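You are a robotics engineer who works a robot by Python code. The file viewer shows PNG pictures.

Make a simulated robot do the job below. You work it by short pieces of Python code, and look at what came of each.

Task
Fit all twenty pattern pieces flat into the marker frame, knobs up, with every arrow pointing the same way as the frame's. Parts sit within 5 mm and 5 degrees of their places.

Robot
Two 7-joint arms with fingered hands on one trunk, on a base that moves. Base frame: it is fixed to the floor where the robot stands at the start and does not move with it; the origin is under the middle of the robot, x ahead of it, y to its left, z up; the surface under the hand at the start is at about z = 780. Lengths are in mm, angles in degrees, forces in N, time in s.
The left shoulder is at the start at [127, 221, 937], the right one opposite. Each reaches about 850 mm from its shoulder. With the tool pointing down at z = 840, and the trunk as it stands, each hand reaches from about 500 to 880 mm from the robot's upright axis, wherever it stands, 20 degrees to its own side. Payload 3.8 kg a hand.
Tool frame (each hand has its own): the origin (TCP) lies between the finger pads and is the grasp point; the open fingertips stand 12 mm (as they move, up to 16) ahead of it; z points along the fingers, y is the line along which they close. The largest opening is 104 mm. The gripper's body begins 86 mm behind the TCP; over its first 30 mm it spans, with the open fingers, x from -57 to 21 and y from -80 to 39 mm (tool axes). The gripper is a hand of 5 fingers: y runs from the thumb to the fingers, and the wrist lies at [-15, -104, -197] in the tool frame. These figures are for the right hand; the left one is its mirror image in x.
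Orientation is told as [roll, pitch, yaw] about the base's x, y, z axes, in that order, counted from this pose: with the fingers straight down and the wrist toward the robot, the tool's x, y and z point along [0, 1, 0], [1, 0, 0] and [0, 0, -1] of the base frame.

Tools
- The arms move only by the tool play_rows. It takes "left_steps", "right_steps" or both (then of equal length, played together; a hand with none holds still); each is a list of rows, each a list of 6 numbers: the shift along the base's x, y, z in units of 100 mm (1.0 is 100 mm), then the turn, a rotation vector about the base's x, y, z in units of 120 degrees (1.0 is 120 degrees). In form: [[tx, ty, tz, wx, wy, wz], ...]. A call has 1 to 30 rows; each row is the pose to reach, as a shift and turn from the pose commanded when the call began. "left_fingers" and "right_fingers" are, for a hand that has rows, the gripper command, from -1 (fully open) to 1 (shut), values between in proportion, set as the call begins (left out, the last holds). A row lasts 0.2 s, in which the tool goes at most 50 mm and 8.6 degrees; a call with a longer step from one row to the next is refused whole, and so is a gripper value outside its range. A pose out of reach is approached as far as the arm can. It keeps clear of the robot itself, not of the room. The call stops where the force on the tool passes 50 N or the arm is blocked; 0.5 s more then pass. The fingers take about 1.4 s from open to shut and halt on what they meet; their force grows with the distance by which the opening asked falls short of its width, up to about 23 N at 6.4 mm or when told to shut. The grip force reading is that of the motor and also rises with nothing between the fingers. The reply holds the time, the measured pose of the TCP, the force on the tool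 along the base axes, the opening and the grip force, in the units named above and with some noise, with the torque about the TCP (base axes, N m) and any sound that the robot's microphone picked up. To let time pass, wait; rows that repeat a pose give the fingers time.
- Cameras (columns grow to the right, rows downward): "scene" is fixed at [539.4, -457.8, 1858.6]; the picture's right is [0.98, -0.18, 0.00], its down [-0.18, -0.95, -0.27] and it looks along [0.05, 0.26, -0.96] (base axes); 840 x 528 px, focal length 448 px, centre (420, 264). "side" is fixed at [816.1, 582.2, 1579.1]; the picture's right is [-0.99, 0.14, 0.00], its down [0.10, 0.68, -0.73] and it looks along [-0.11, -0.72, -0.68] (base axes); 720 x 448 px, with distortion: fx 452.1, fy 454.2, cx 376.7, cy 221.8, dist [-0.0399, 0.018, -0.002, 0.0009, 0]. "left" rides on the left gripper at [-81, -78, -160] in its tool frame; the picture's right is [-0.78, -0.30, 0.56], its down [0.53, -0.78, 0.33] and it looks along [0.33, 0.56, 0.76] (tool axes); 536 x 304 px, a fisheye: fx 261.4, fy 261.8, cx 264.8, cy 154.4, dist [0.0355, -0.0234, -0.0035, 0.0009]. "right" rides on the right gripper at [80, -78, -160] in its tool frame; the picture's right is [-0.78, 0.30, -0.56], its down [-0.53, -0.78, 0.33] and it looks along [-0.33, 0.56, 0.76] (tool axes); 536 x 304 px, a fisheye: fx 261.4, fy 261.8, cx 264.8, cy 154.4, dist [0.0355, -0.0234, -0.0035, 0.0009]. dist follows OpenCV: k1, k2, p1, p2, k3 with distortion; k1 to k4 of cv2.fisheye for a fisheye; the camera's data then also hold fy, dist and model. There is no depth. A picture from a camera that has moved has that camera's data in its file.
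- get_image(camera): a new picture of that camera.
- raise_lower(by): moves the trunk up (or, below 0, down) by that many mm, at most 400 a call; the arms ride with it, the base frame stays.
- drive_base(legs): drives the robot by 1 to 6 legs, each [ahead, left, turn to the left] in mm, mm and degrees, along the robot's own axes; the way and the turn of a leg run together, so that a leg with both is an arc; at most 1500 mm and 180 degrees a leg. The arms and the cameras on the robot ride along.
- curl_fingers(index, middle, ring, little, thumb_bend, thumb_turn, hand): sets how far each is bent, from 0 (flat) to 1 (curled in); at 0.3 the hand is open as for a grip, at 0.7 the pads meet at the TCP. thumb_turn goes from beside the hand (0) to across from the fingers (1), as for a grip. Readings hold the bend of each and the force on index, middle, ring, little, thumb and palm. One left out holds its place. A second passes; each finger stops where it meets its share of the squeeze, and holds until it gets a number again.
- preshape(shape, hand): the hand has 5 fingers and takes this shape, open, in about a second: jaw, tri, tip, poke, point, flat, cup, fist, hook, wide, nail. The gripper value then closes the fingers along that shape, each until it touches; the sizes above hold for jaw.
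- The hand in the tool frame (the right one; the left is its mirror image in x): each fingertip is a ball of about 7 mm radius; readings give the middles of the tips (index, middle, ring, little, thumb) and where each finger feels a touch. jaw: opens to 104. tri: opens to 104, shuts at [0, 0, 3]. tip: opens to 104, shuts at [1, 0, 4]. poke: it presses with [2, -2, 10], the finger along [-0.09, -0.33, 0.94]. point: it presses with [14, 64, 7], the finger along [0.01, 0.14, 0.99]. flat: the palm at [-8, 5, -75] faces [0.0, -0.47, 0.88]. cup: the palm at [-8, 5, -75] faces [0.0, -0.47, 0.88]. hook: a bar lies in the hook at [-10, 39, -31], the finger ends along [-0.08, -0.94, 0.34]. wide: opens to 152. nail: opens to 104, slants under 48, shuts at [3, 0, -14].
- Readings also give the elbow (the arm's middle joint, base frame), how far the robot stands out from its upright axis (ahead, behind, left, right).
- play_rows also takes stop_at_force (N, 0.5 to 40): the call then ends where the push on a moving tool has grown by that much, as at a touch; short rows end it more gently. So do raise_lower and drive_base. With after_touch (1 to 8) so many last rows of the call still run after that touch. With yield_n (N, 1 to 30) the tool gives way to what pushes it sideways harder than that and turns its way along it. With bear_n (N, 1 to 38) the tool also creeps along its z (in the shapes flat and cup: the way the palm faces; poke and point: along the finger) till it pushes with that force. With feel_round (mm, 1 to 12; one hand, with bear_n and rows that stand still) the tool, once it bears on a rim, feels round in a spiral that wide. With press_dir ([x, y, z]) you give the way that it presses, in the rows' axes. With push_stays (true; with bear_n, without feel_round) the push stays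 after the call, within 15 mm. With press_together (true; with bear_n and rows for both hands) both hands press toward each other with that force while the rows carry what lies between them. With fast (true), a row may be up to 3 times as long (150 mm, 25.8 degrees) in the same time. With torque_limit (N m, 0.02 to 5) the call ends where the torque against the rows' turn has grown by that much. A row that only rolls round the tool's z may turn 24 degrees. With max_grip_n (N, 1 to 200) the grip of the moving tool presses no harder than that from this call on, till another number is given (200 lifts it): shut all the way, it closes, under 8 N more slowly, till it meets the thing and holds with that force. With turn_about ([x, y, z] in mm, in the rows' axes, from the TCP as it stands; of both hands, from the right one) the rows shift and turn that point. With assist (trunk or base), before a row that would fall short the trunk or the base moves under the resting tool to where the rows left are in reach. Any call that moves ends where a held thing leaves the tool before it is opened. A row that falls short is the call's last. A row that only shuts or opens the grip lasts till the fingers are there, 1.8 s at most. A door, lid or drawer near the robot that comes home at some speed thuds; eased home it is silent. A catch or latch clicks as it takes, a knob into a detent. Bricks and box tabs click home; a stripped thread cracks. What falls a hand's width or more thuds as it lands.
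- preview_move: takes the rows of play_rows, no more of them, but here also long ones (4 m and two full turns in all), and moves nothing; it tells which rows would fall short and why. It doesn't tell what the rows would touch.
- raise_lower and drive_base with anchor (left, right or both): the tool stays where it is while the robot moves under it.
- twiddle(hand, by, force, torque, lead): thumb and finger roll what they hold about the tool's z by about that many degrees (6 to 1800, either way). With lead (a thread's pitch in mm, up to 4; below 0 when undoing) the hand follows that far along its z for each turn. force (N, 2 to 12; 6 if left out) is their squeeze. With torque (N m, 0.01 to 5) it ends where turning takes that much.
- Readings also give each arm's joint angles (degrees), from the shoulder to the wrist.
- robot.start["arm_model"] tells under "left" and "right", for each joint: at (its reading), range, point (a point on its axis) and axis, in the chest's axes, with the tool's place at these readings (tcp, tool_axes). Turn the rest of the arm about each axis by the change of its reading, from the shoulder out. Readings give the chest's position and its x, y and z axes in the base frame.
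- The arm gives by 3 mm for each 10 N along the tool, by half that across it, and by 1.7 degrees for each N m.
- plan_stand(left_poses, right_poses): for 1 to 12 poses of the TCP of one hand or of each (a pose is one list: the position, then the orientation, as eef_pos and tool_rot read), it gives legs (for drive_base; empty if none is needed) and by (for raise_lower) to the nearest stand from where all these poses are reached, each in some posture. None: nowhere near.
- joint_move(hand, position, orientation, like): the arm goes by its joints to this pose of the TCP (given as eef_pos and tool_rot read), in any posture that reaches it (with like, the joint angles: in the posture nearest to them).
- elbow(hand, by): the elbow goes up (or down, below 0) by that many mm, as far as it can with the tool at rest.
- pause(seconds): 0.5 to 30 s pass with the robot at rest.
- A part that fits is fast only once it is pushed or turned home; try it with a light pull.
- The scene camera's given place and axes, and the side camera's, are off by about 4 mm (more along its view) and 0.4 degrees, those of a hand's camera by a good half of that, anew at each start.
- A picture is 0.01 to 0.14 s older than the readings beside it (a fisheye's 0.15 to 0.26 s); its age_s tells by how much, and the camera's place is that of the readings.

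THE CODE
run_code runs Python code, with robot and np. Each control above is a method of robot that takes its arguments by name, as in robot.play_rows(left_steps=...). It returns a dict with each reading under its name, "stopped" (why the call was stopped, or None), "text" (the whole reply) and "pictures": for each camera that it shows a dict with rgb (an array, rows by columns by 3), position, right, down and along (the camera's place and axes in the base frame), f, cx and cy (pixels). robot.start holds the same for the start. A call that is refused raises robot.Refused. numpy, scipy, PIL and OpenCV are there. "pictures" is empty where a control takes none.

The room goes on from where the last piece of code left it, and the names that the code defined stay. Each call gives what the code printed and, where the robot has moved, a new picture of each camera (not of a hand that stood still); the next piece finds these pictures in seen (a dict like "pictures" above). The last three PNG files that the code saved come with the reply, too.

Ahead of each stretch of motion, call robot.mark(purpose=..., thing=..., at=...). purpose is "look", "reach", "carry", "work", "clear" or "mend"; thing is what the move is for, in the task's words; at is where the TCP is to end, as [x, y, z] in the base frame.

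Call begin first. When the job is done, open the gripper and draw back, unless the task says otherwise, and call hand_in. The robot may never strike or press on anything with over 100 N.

Request:
begin()

```text
The code runs in /workdir/runs/start0.
time_s: 0.0
left_eef_pos: [479.1, 190.2, 1005.7]
left_tool_rot: [0.0, 0.1, 0.1]
left_contact_force: [0.2, -0.5, 0.5]
left_ft_torque: [0.04, 0.0, -0.02]
left_gripper_width: 103.9
left_gripper_force: 0.0
left_shape: jaw
left_bend: [0.3, 0.3, 0.3, 0.3, 0.3, 0.97]
left_finger forces: [0.0, 0.0, 0.0, 0.0, 0.0, 0.0]
left_fingertips: [[-5.9, 58.0, 3.2], [11.0, 59.2, 3.5], [27.2, 59.8, 0.1], [43.1, 57.4, -18.7], [0.1, -58.9, 2.1]]
left_joint angles: [123.1, 53.7, -46.4, 119.8, 84.9, -115.2, 58.6]
left_elbow: [313.3, 442.6, 987.9]
right_eef_pos: [427.1, -266.2, 1008.7]
right_tool_rot: [0.0, 0.0, -0.1]
right_contact_force: [0.0, 0.0, -0.2]
right_ft_torque: [-0.02, 0.02, 0.05]
right_gripper_width: 103.3
right_gripper_force: 0.1
right_shape: jaw
right_bend: [0.3, 0.3, 0.3, 0.3, 0.3, 0.97]
right_finger forces: [0.1, 0.1, 0.0, 0.0, 0.1, 0.0]
right_fingertips: [[5.9, 57.0, 3.6], [-10.9, 58.5, 4.1], [-28.7, 59.0, 0.1], [-43.4, 57.9, -18.2], [0.0, -59.1, 2.4]]
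right_joint angles: [44.9, 112.3, 28.1, 125.5, 113.2, -85.5, 43.3]
right_elbow: [106.4, -486.7, 1062.3]
trunk travel left (down, up): [-50.0, 406.0]
robot x, y, heading: [-0.1, 2.1, 0.2]
stands out: [554.0, 316.0, 522.0, 564.0]
chest position: [90.2, -0.1, 953.2]
chest axes: [[0.9097, 0.0, -0.4153], [0.0, 1.0, 0.0], [0.4153, 0.0, 0.9097]]
at 0 s; pictures: scene, right, left, side
```

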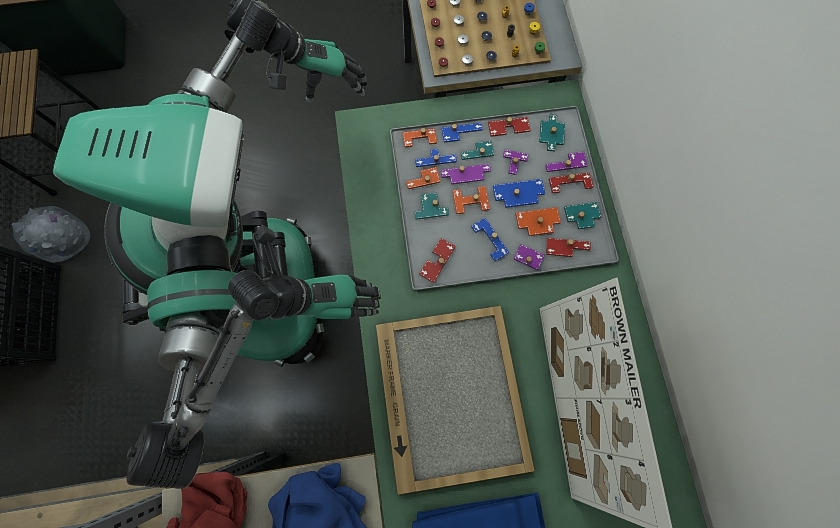

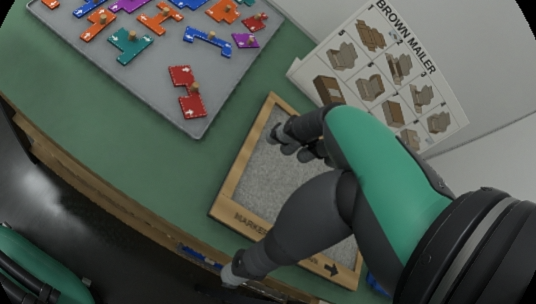

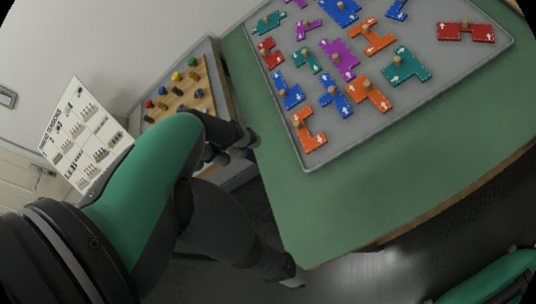

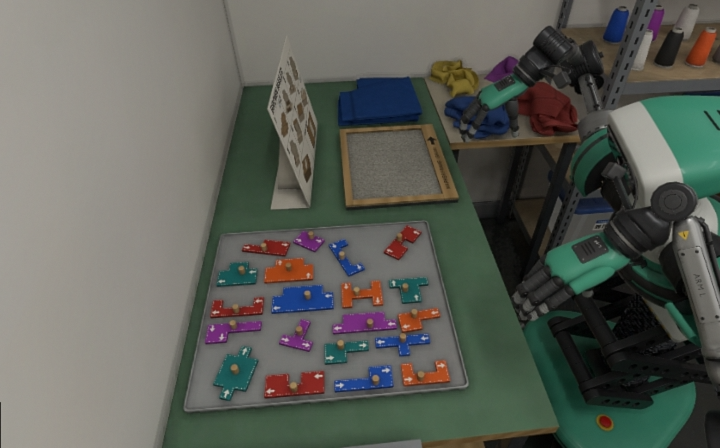

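```python
import cv2, os
from PIL import Image
print(robot.start.keys())
for k,v in robot.start['pictures'].items():
    print(k,{kk:(vv if kk!='rgb' else vv.shape) for kk,vv in v.items()})
r=robot.get_image(camera='scene'); print(r.keys()); print(r['text'])
print(robot.start['arm_model'])
im=robot.start['pictures']['scene']['rgb']
Image.fromarray(cv2.resize(im[95:300,380:630],None,fx=5,fy=5,interpolation=cv2.INTER_CUBIC)).save('a.png')
im=robot.start['pictures']['side']['rgb']
Image.fromarray(cv2.resize(im[210:420,175:480],None,fx=5,fy=5,interpolation=cv2.INTER_CUBIC)).save('b.png')
```

```text
dict_keys(['stopped', 'text', 'time_s', 'left_eef_pos', 'left_tool_rot', 'left_contact_force', 'left_ft_torque', 'left_gripper_width', 'left_gripper_force', 'left_shape', 'left_bend', 'left_finger forces', 'left_fingertips', 'left_joint angles', 'left_elbow', 'right_eef_pos', 'right_tool_rot', 'right_contact_force', 'right_ft_torque', 'right_gripper_width', 'right_gripper_force', 'right_shape', 'right_bend', 'right_finger forces', 'right_fingertips', 'right_joint angles', 'right_elbow', 'trunk travel left (down, up)', 'robot x, y, heading', 'stands out', 'chest position', 'chest axes', 'pictures', 'arm_model'])
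scene {'position': array([ 539.4, -457.8, 1858.6]), 'right': array([ 0.9829, -0.1843,  0.    ]), 'down': array([-0.1776, -0.9471, -0.2674]), 'along': array([ 0.0493,  0.2628, -0.9636]), 'f': 448.0, 'cx': 420.0, 'cy': 264.0, 'age_s': 0.103, 'rgb': (528, 840, 3)}
right {'position': array([ 348.9, -185.6, 1167.1]), 'right': array([ 0.2963, -0.7757,  0.5571]), 'down': array([-0.7768, -0.5352, -0.3319]), 'along': array([ 0.5556, -0.3344, -0.7612]), 'f': 261.4, 'cx': 264.8, 'cy': 154.4, 'fy': 261.8, 'dist': array([ 0.0355, -0.0234, -0.0035,  0.0009]), 'model': 'fisheye', 'age_s': 0.175, 'rgb': (304, 536, 3)}
left {'position': array([ 401.5,  109.8, 1163.6]), 'right': array([-0.2971, -0.7762, -0.556 ]), 'down': array([-0.7768,  0.5351, -0.332 ]), 'along': array([ 0.5552,  0.3332, -0.762 ]), 'f': 261.4, 'cx': 264.8, 'cy': 154.4, 'fy': 261.8, 'dist': array([ 0.0355, -0.0234, -0.0035,  0.0009]), 'model': 'fisheye', 'age_s': 0.233, 'rgb': (304, 536, 3)}
side {'position': array([ 816.1,  582.2, 1579.1]), 'right': array([-0.9894,  0.1449,  0.    ]), 'down': array([ 0.0992,  0.6777, -0.7286]), 'along': array([-0.1056, -0.7209, -0.6849]), 'f': 452.1, 'cx': 376.7, 'cy': 221.8, 'fy': 454.2, 'dist': array([-0.0399,  0.018 , -0.002 ,  0.0009,  0.    ]), 'model': 'radial', 'age_s': 0.099, 'rgb': (448, 720, 3)}
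dict_keys(['stopped', 'text', 'taken', 'pictures'])
taken
{'left': {'at': [123.09, 53.72, -46.42, 119.8, 84.86, -115.17, 58.62], 'range': [[-66.0, 170.0], [-23.0, 147.0], [-147.0, 147.0], [2.0, 144.0], [-164.0, 164.0], [-115.0, 115.0], [-172.0, 172.0]], 'point': [[39.6, 152.1, 0.1], [39.6, 221.1, 0.1], [83.0, 291.7, 28.5], [187.7, 443.8, 121.0], [186.4, 377.2, 207.3], [153.3, 204.8, 345.0], [201.6, 204.9, 318.7]], 'axis': [[0.0, -1.0, 0.0], [-0.5462, 0.0, 0.8376], [-0.4956, -0.8061, -0.3232], [0.8612, -0.408, -0.3032], [0.1487, 0.7726, -0.6172], [-0.407, -0.5211, -0.7502], [-0.8789, -0.0002, 0.4769]], 'slides': [False, False, False, False, False, False, False], 'tcp': [330.2, 189.9, 208.8], 'tool_axes': [[-0.0004, 1.0, -0.0002], [0.9099, 0.0004, 0.4149], [0.4149, 0.0, -0.9099]]}, 'right': {'at': [44.86, 112.35, 28.1, 125.53, 113.15, -85.53, 43.26], 'range': [[-66.0, 170.0], [-23.0, 147.0], [-147.0, 147.0], [2.0, 144.0], [-164.0, 164.0], [-115.0, 115.0], [-172.0, 172.0]], 'point': [[39.6, -152.1, 0.1], [39.6, -221.1, 0.1], [16.1, -302.1, 23.8], [-29.4, -485.9, 106.4], [13.1, -433.4, 192.0], [105.6, -281.0, 326.0], [153.9, -281.0, 299.8]], 'axis': [[0.0, -1.0, 0.0], [-0.7086, 0.0, -0.7056], [-0.2683, -0.9249, 0.2694], [-0.9095, 0.3354, 0.2457], [0.4144, 0.6833, 0.6012], [0.3265, -0.7282, 0.6026], [0.8792, 0.0, -0.4765]], 'slides': [False, False, False, False, False, False, False], 'tcp': [282.5, -266.0, 190.0], 'tool_axes': [[0.0, 1.0, 0.0], [0.9096, 0.0, 0.4154], [0.4154, 0.0, -0.9096]]}}
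at 0 s; pictures: a.png, b.png
```

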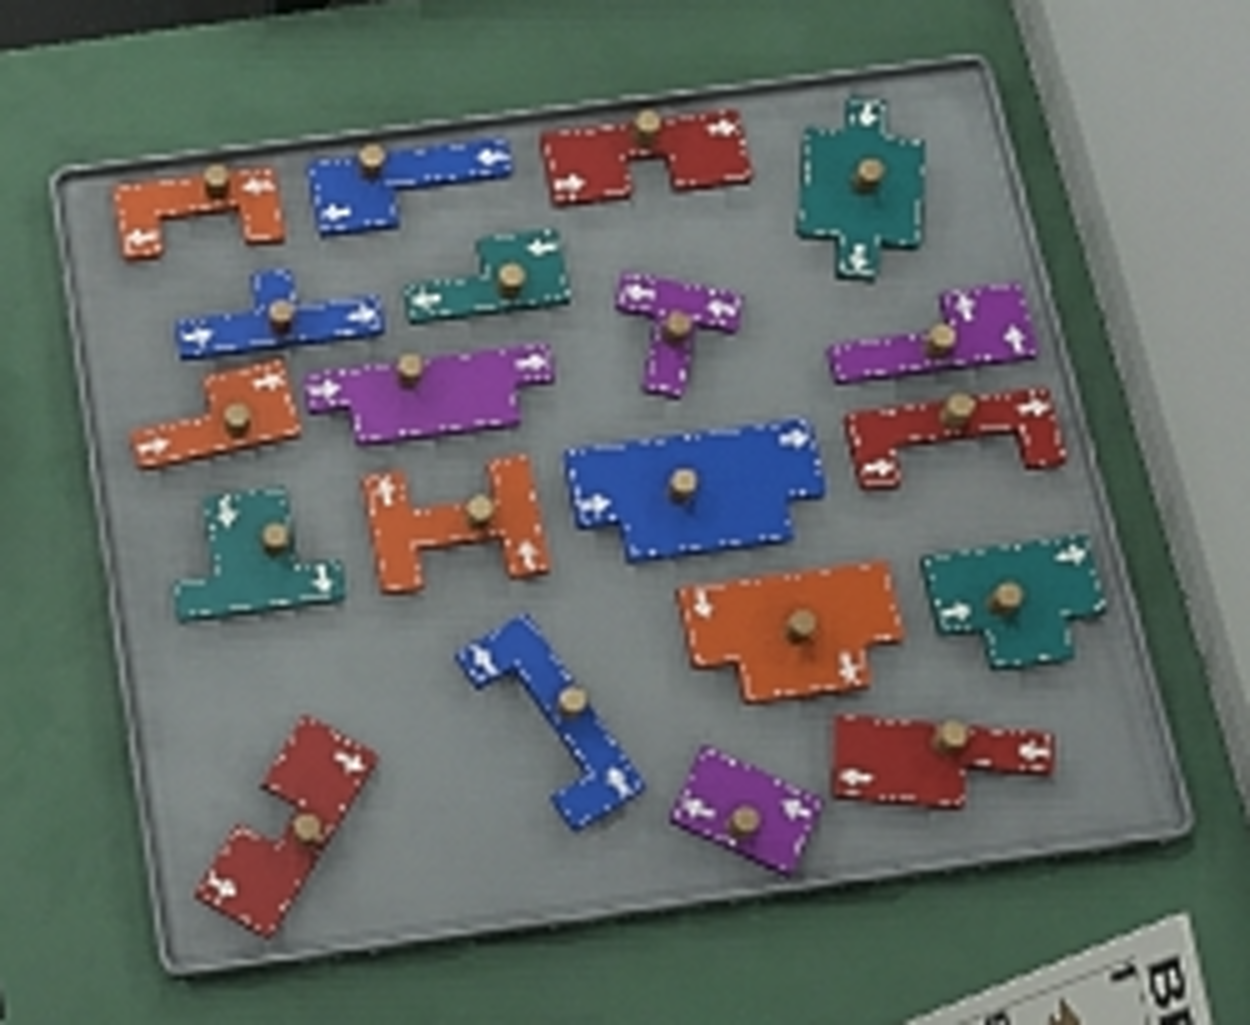

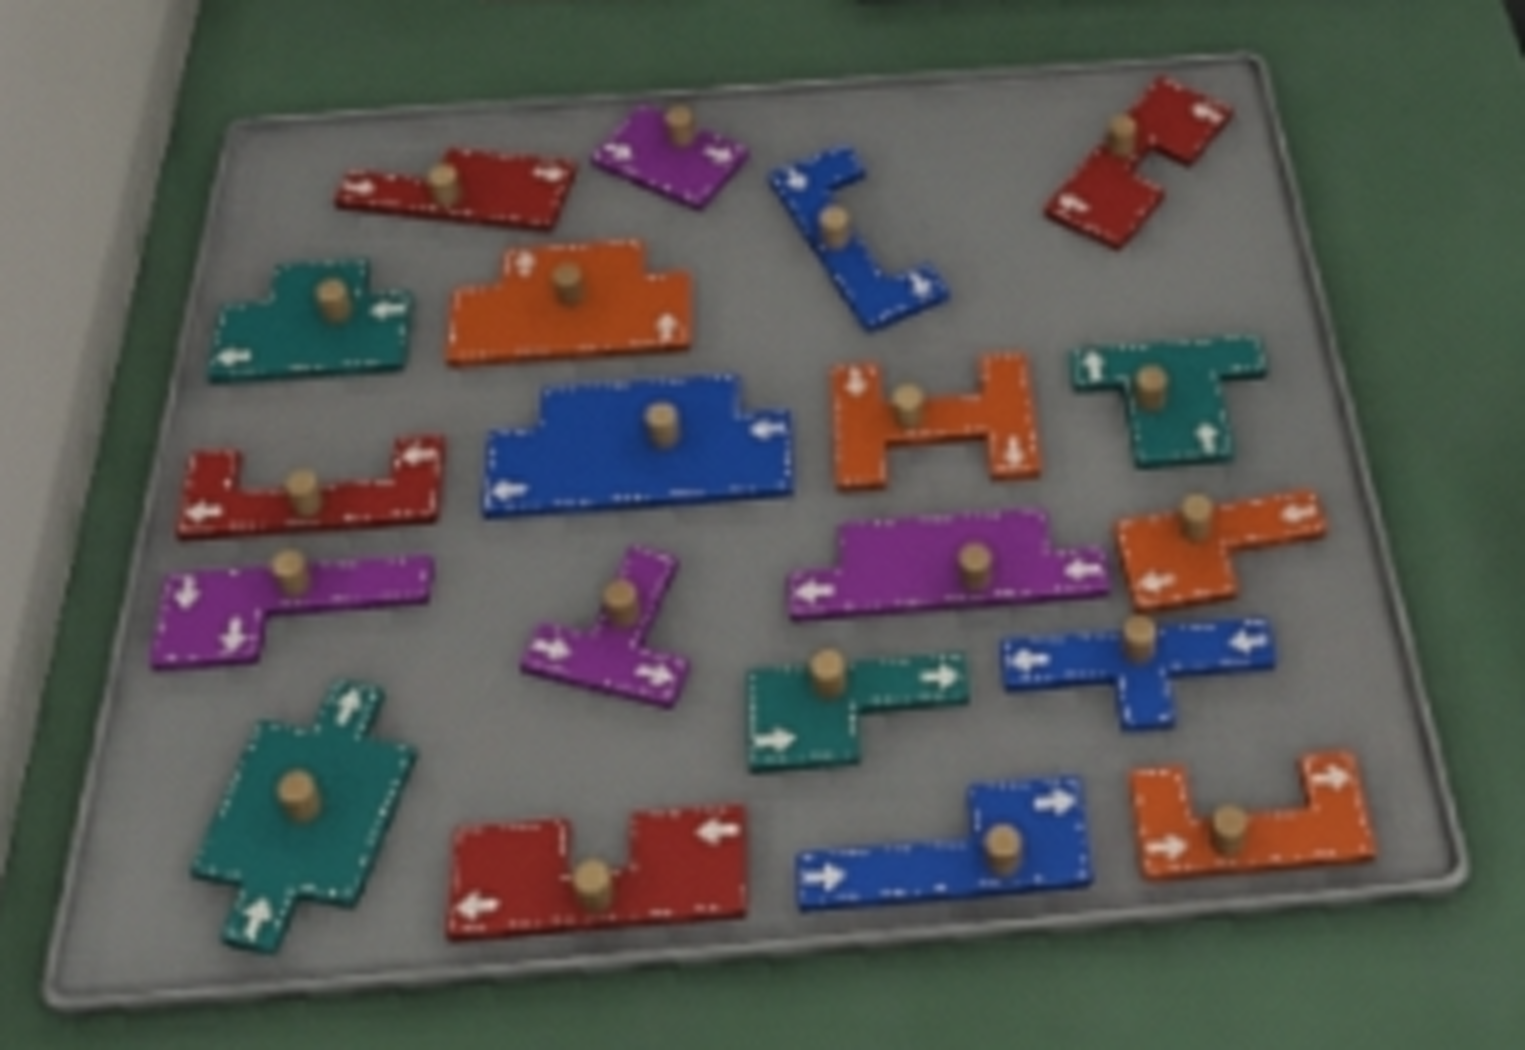

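```python
def grab(cam,n=1):
    acc=None
    for i in range(n):
        p=robot.get_image(camera=cam)['pictures'][cam]
        a=p['rgb'].astype(np.float32)
        acc=a if acc is None else acc+a
    q=dict(p); q['rgb']=acc/n
    return q
def proj(c,P):
    P=np.asarray(P,float); d=P-c['position']
    x=d@c['right']; y=d@c['down']; z=d@c['along']
    fx=c['f']; fy=c.get('fy',fx)
    m=c.get('model')
    if m=='fisheye':
        r=np.hypot(x,y); th=np.arctan2(r,z); k=c['dist']
        td=th*(1+k[0]*th**2+k[1]*th**4+k[2]*th**6+k[3]*th**8)
        s=td/np.maximum(r,1e-9); a=x*s; b=y*s
    else:
        a=x/z; b=y/z
        if m=='radial':
            k1,k2,p1,p2,k3=c['dist']; r2=a*a+b*b; g=1+k1*r2+k2*r2**2+k3*r2**3
            a,b=a*g+2*p1*a*b+p2*(r2+2*a*a), b*g+p1*(r2+2*b*b)+2*p2*a*b
    return np.stack([c['cx']+fx*a,c['cy']+fy*b],-1)
def ray(c,uv):
    uv=np.asarray(uv,float).reshape(-1,2)
    fx=c['f']; fy=c.get('fy',fx); m=c.get('model')
    a=(uv[:,0]-c['cx'])/fx; b=(uv[:,1]-c['cy'])/fy
    if m=='fisheye':
        td=np.hypot(a,b); th=td.copy(); k=c['dist']
        for i in range(20): th=td/(1+k[0]*th**2+k[1]*th**4+k[2]*th**6+k[3]*th**8)
        s=np.sin(th)/np.maximum(td,1e-9); v=np.stack([a*s,b*s,np.cos(th)],-1)
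    else:
        if m=='radial':
            k1,k2,p1,p2,k3=c['dist']; x=a.copy(); y=b.copy()
            for i in range(20):
                r2=x*x+y*y; g=1+k1*r2+k2*r2**2+k3*r2**3
                x,y=(a-2*p1*x*y-p2*(r2+2*x*x))/g,(b-p1*(r2+2*y*y)-2*p2*x*y)/g
            a,b=x,y
        v=np.stack([a,b,np.ones_like(a)],-1)
    D=v@np.array([c['right'],c['down'],c['along']])
    return D/np.linalg.norm(D,axis=1,keepdims=True)
def onz(c,uv,z):
    D=ray(c,uv); t=(z-c['position'][2])/D[:,2]
    return c['position']+D*t[:,None]
def ortho(c,x0,x1,y0,y1,z,s=2.0):
    # columns = +x, rows = -y
    xs=x0+(np.arange(int((x1-x0)*s))+.5)/s; ys=y1-(np.arange(int((y1-y0)*s))+.5)/s
    X,Y=np.meshgrid(xs,ys); uv=proj(c,np.stack([X,Y,np.full_like(X,z)],-1)).astype(np.float32)
    return cv2.remap(c['rgb'].astype(np.float32),uv[...,0],uv[...,1],cv2.INTER_CUBIC)
def save(im,n): Image.fromarray(np.clip(im,0,255).astype(np.uint8)).save(n)
SC0=grab('scene',16); SD0=grab('side',16); L0=grab('left',12); R0=grab('right',12)
print(np.abs(grab('scene')['rgb']-SC0['rgb']).mean())
print(onz(SC0,[[390,129],[578,106],[618,262],[413,290],[377,324],[499,307],[535,472],[398,494]],785).round(1))
save(ortho(SC0,480,1100,-280,220,786,2.4)*1.2,'a.png')
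save(ortho(SD0,480,1100,-280,220,786,2.4)*1.4,'b.png')
save(np.hstack([ortho(SC0,380,850,-760,-260,790,1.8)*1.2,ortho(SD0,380,850,-760,-260,790,1.8)*1.4]),'c.png')
```

```text
0.6541033
[[ 584.4  223.7  785. ]
 [1105.8  199.   785. ]
 [1079.9 -250.8  785. ]
 [ 565.3 -226.8  785. ]
 [ 465.5 -292.7  785. ]
 [ 762.5 -306.5  785. ]
 [ 755.7 -679.1  785. ]
 [ 451.5 -666.9  785. ]]
at 0 s; pictures: a.png, b.png, c.png
```

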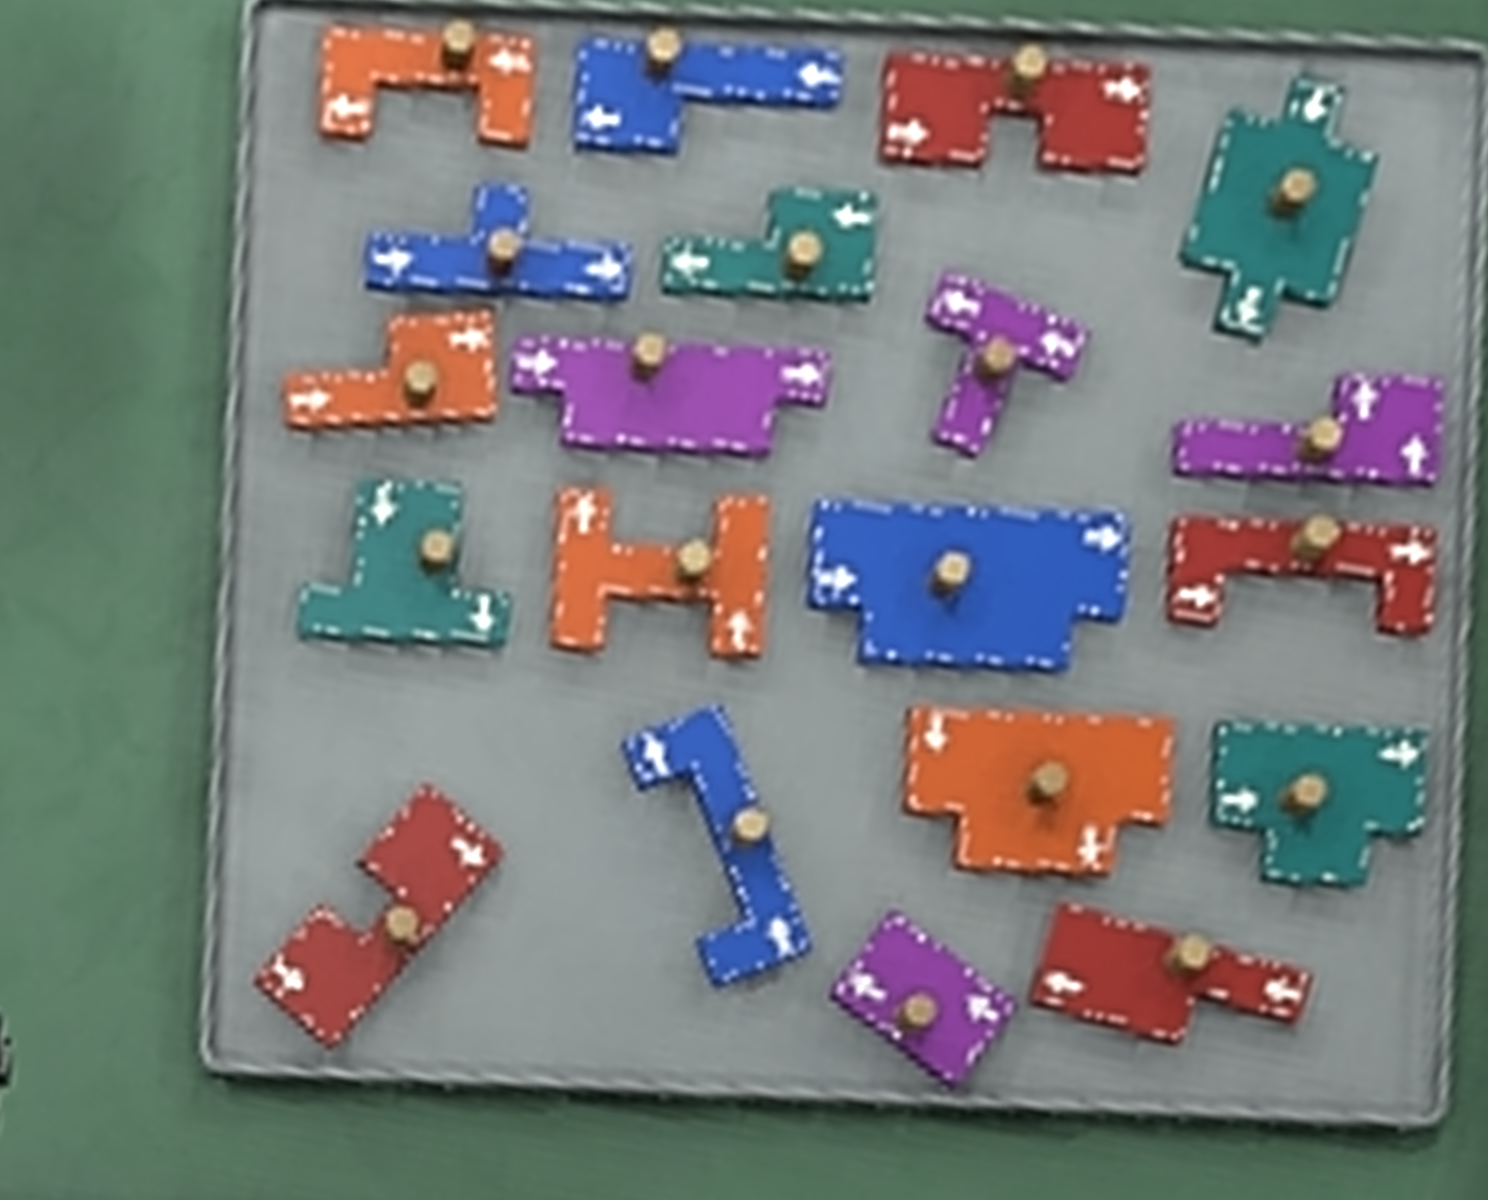

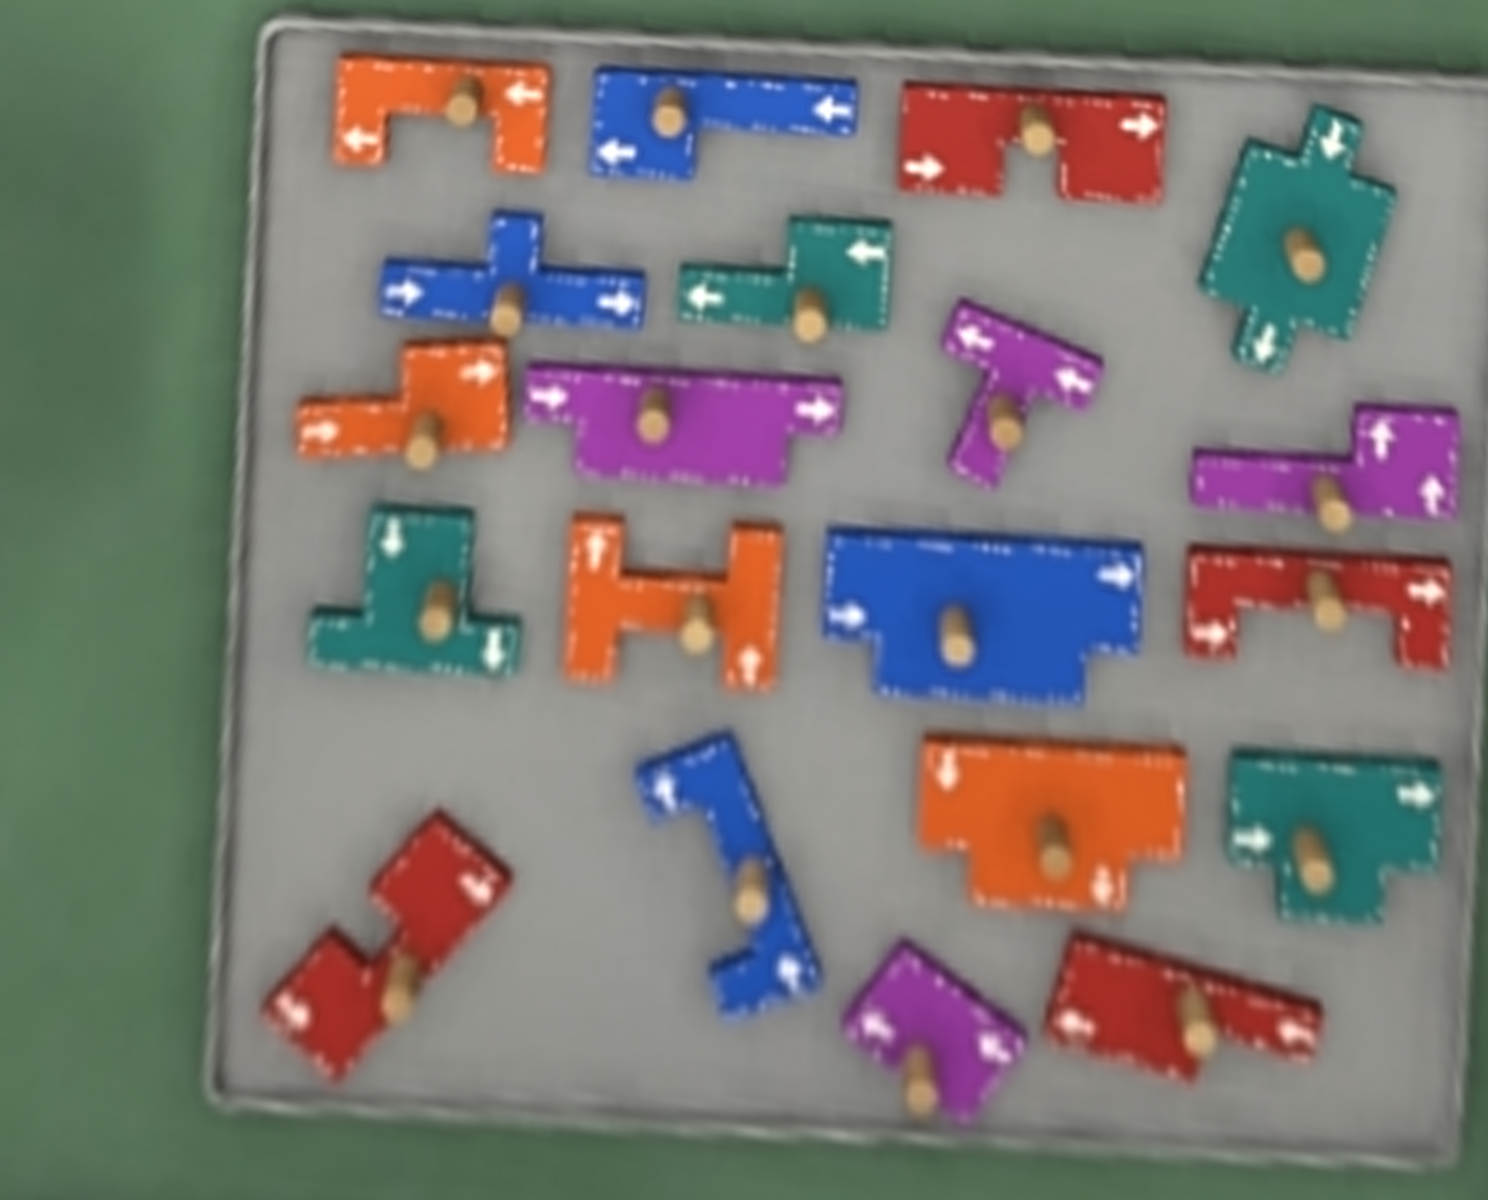

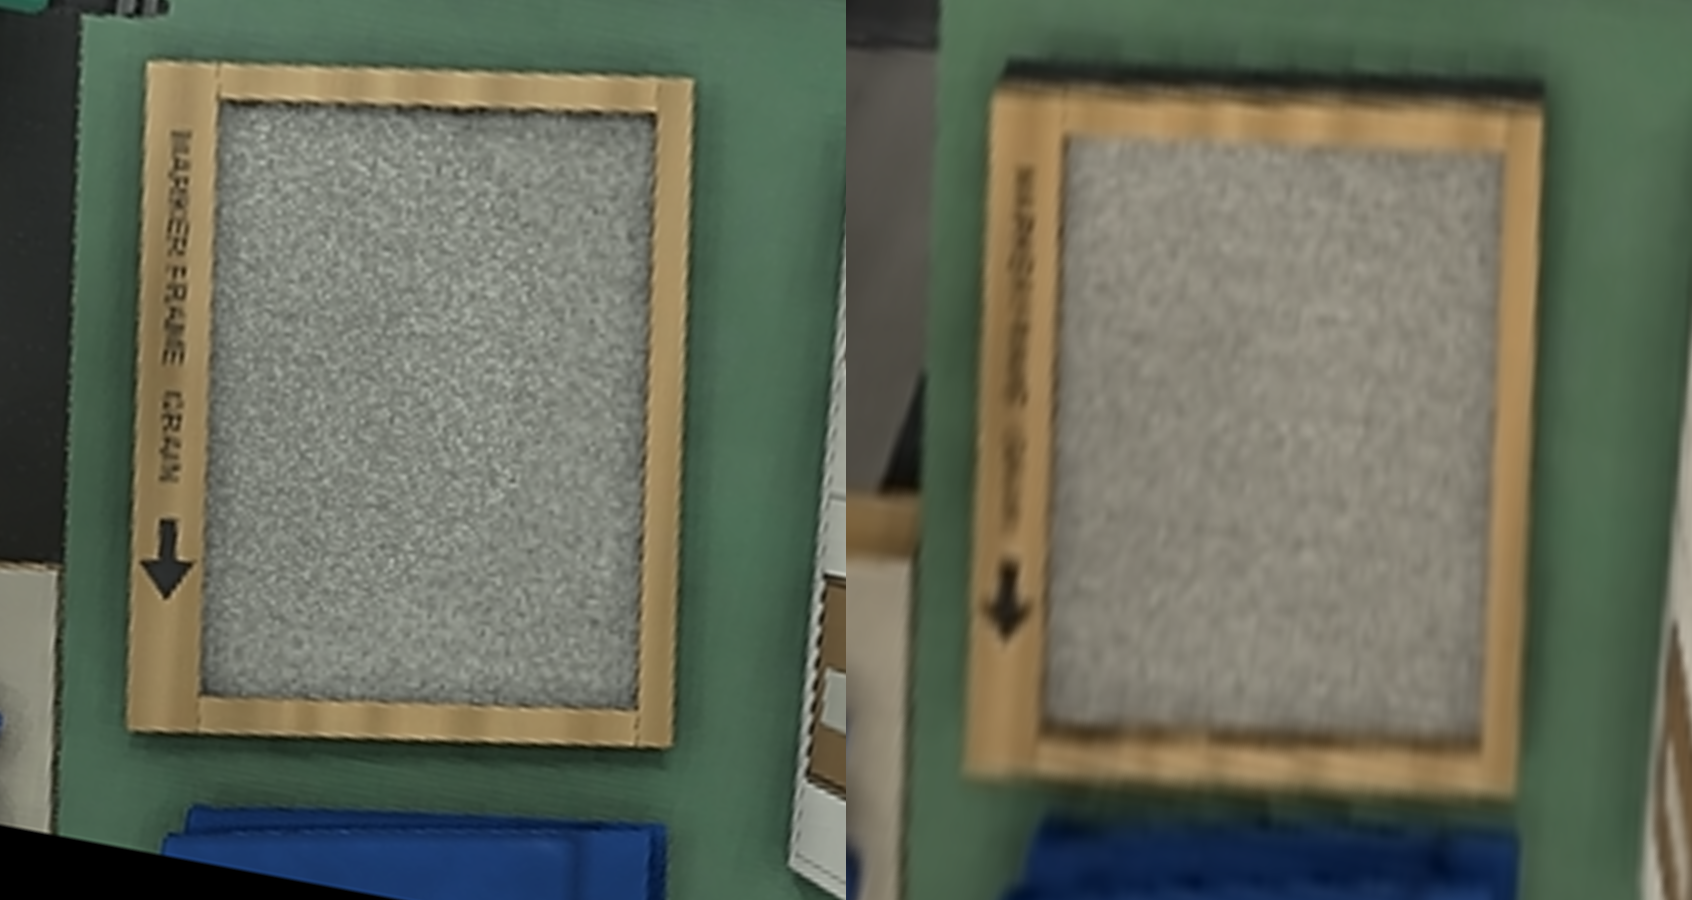

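```python
# shapes as seen from above (columns +x, rows -y); K = knob cell; arrow; rough knob xy px in a.png; rough angle
RAW={
1:(['XXKX','X..X'],'L','orange',(455,57),-2),
2:(['XKXXX','XX...'],'L','blue',(658,68),-2),
3:(['XXKXX','XX.XX'],'R','red',(1018,85),-2),
4:(['.X.','XXX','XKX','XXX','.X.'],'D','teal',(1282,207),-18),
5:(['..X..','XXKXX'],'R','blue',(498,262),-2),
6:(['..XX','XXKX'],'L','teal',(797,266),-2),
7:(['XXX','.K.','.X.'],'L','purple',(987,372),-22),
8:(['...XX','XXKXX'],'U','purple',(1308,450),-2),
9:(['..XX','XXKX'],'R','orange',(418,392),3),
10:(['XXKXXX','.XXXX.'],'R','purple',(645,367),-2),
11:(['.XX.','.XK.','XXXX'],'D','teal',(432,562),-2),
12:(['X..X','XXKX','X..X'],'U','orange',(687,573),-2),
13:(['XXXXXX','XXKXXX','.XXXX.'],'R','blue',(942,585),-2),
14:(['XXKXX','X...X'],'R','red',(1303,548),-2),
15:(['XX.XX','XXKXX'],'D','red',(398,933),48),
16:(['XXKXX','X...X'],'L','blue',(742,835),-69),
17:(['XXXXX','XXKXX','.XXX.'],'D','orange',(1038,790),-2),
18:(['XXXX','XKXX','.XX.'],'R','teal',(1293,802),-2),
19:(['XXX','XKX'],'L','purple',(908,1020),-40),
20:(['XXKXX','XXX..'],'L','red',(1180,962),-16),
}
ROT={'D':0,'L':90,'R':-90,'U':180}  # turn (ccw) that brings the arrow to -y
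PC={}
for k,(rows,ar,col,px,ang) in RAW.items():
    cells=[(c,-r) for r,s in enumerate(rows) for c,ch in enumerate(s) if ch!='.']
    kn=[(c,-r) for r,s in enumerate(rows) for c,ch in enumerate(s) if ch=='K'][0]
    a=np.radians(ROT[ar]); R=np.array([[np.cos(a),-np.sin(a)],[np.sin(a),np.cos(a)]])
    cc=[tuple(int(v) for v in np.round(R@(np.array(c)-kn))) for c in cells]
    PC[k]=dict(cells=cc,col=col,xy=np.array([480+px[0]/2.4,220-px[1]/2.4]),th=float(ang-ROT[ar]))
W,H=11,15
print(sum(len(p['cells']) for p in PC.values()))
pl=[[] for _ in range(W*H)]
for k,p in PC.items():
    for i in range(W):
        for j in range(H):
            cs=[(i+a,j+b) for a,b in p['cells']]
            if all(0<=a<W and 0<=b<H for a,b in cs):
                m=0
                for a,b in cs: m|=1<<(b*W+a)
                pl[min(b*W+a for a,b in cs)].append((k,m,i,j))
import time,sys
sols=[]; FULL=(1<<W*H)-1; cnt=[0]; t0=time.time()
def rec(m,used,cur):
    cnt[0]+=1
    if m==FULL: sols.append(list(cur)); return
    if time.time()-t0>100: return
    f=((m+1)&~m).bit_length()-1
    for k,pm,i,j in pl[f]:
        if not (used>>k)&1 and not pm&m:
            cur.append((k,i,j)); rec(m|pm,used|1<<k,cur); cur.pop()
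rec(0,0,[])
print(len(sols),cnt,time.time()-t0)
def show(s):
    g=[['  ']*W for _ in range(H)]
    for k,i,j in s:
        for a,b in PC[k]['cells']: g[j+b][i+a]='%2d'%k+('*' if (a,b)==(0,0) else ' ')
    for r in g[::-1]: print(' '.join(r))
    print()
for s in sols[:6]: show(s)
```

```text
165
1 [710147] 3.288814067840576
 5   8   8   8*  8   8  17  17  17  17  17 
 5   8   8   4  14  14  17  17  17* 17  17 
 5*  5   4   4   4  14   2  17  17  17  10 
 5   9   4   4*  4  14*  2   6   6  10  10 
 5   9   4   4   4  14   2   6   6* 10  10*
20   9*  9   4  14  14   2*  2   6  10  10 
20   9   9  13  13   7   2   2   6  10  10 
20* 20  13  13  13   7   7*  7   1   1  10 
20  20  13  13* 13   7  18  18   1*  3   3 
20  20  13  13  13  18  18* 18   1   3   3 
16  16  13  13  13  18  18  18   1   1   3*
16  19  19  13  13  12  18  18  12   3   3 
16* 19  19* 11  11  12  12* 12  12   3   3 
16  19  19  11  11* 12  15  15  12  15  15 
16  16  11  11  11  11  15  15  15* 15  15
at 0 s; pictures: none, as the robot has not moved
```

```python
SOL={k:(i,j) for k,i,j in sols[0]}
save(cv2.resize(R0['rgb'][0:150,20:300],None,fx=5,fy=5,interpolation=cv2.INTER_CUBIC)*1.3,'a.png')
save(cv2.resize(L0['rgb'][0:180,230:530],None,fx=5,fy=5,interpolation=cv2.INTER_CUBIC)*1.3,'b.png')
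save(cv2.resize(SC0['rgb'][150:420,200:470],None,fx=4,fy=4,interpolation=cv2.INTER_CUBIC)*1.3,'c.png')
for P in ([[1030,30,800,0,0,-20],[570,-330,800,0,0,160]],[[1030,30,800,0,0,0],[650,-170,800,0,0,0],[510,-640,800,0,0,0]],[[1020,130,800,0,0,90],[740,-640,800,0,0,0]]):
    try: print(robot.plan_stand(right_poses=P)['text'])
    except Exception as e: print(e)
r=robot.preview_move(right_steps=[[2,0,-2,0,0,0]]); print(r)
import os; print(os.cpu_count())
```

```text
legs: [[150.0, 0.0, 0.0], [0.0, 0.0, 60.0]]
by: 0.0
legs: None
by: None
legs: None
by: None
{'stopped': None, 'text': 'every row is in reach\nright fingertips at the last pose, as now bent (base frame): [[685.0, -260.0, 805.0], [686.0, -277.0, 804.0], [686.0, -294.0, 808.0], [684.0, -309.0, 827.0], [568.0, -266.0, 806.0]]', 'every row is in reach': '', 'right fingertips at the last pose, as now bent (base frame)': [[685.0, -260.0, 805.0], [686.0, -277.0, 804.0], [686.0, -294.0, 808.0], [684.0, -309.0, 827.0], [568.0, -266.0, 806.0]], 'pictures': {}}
2
at 0 s; pictures: scene, side, a.png, b.png, c.png
```

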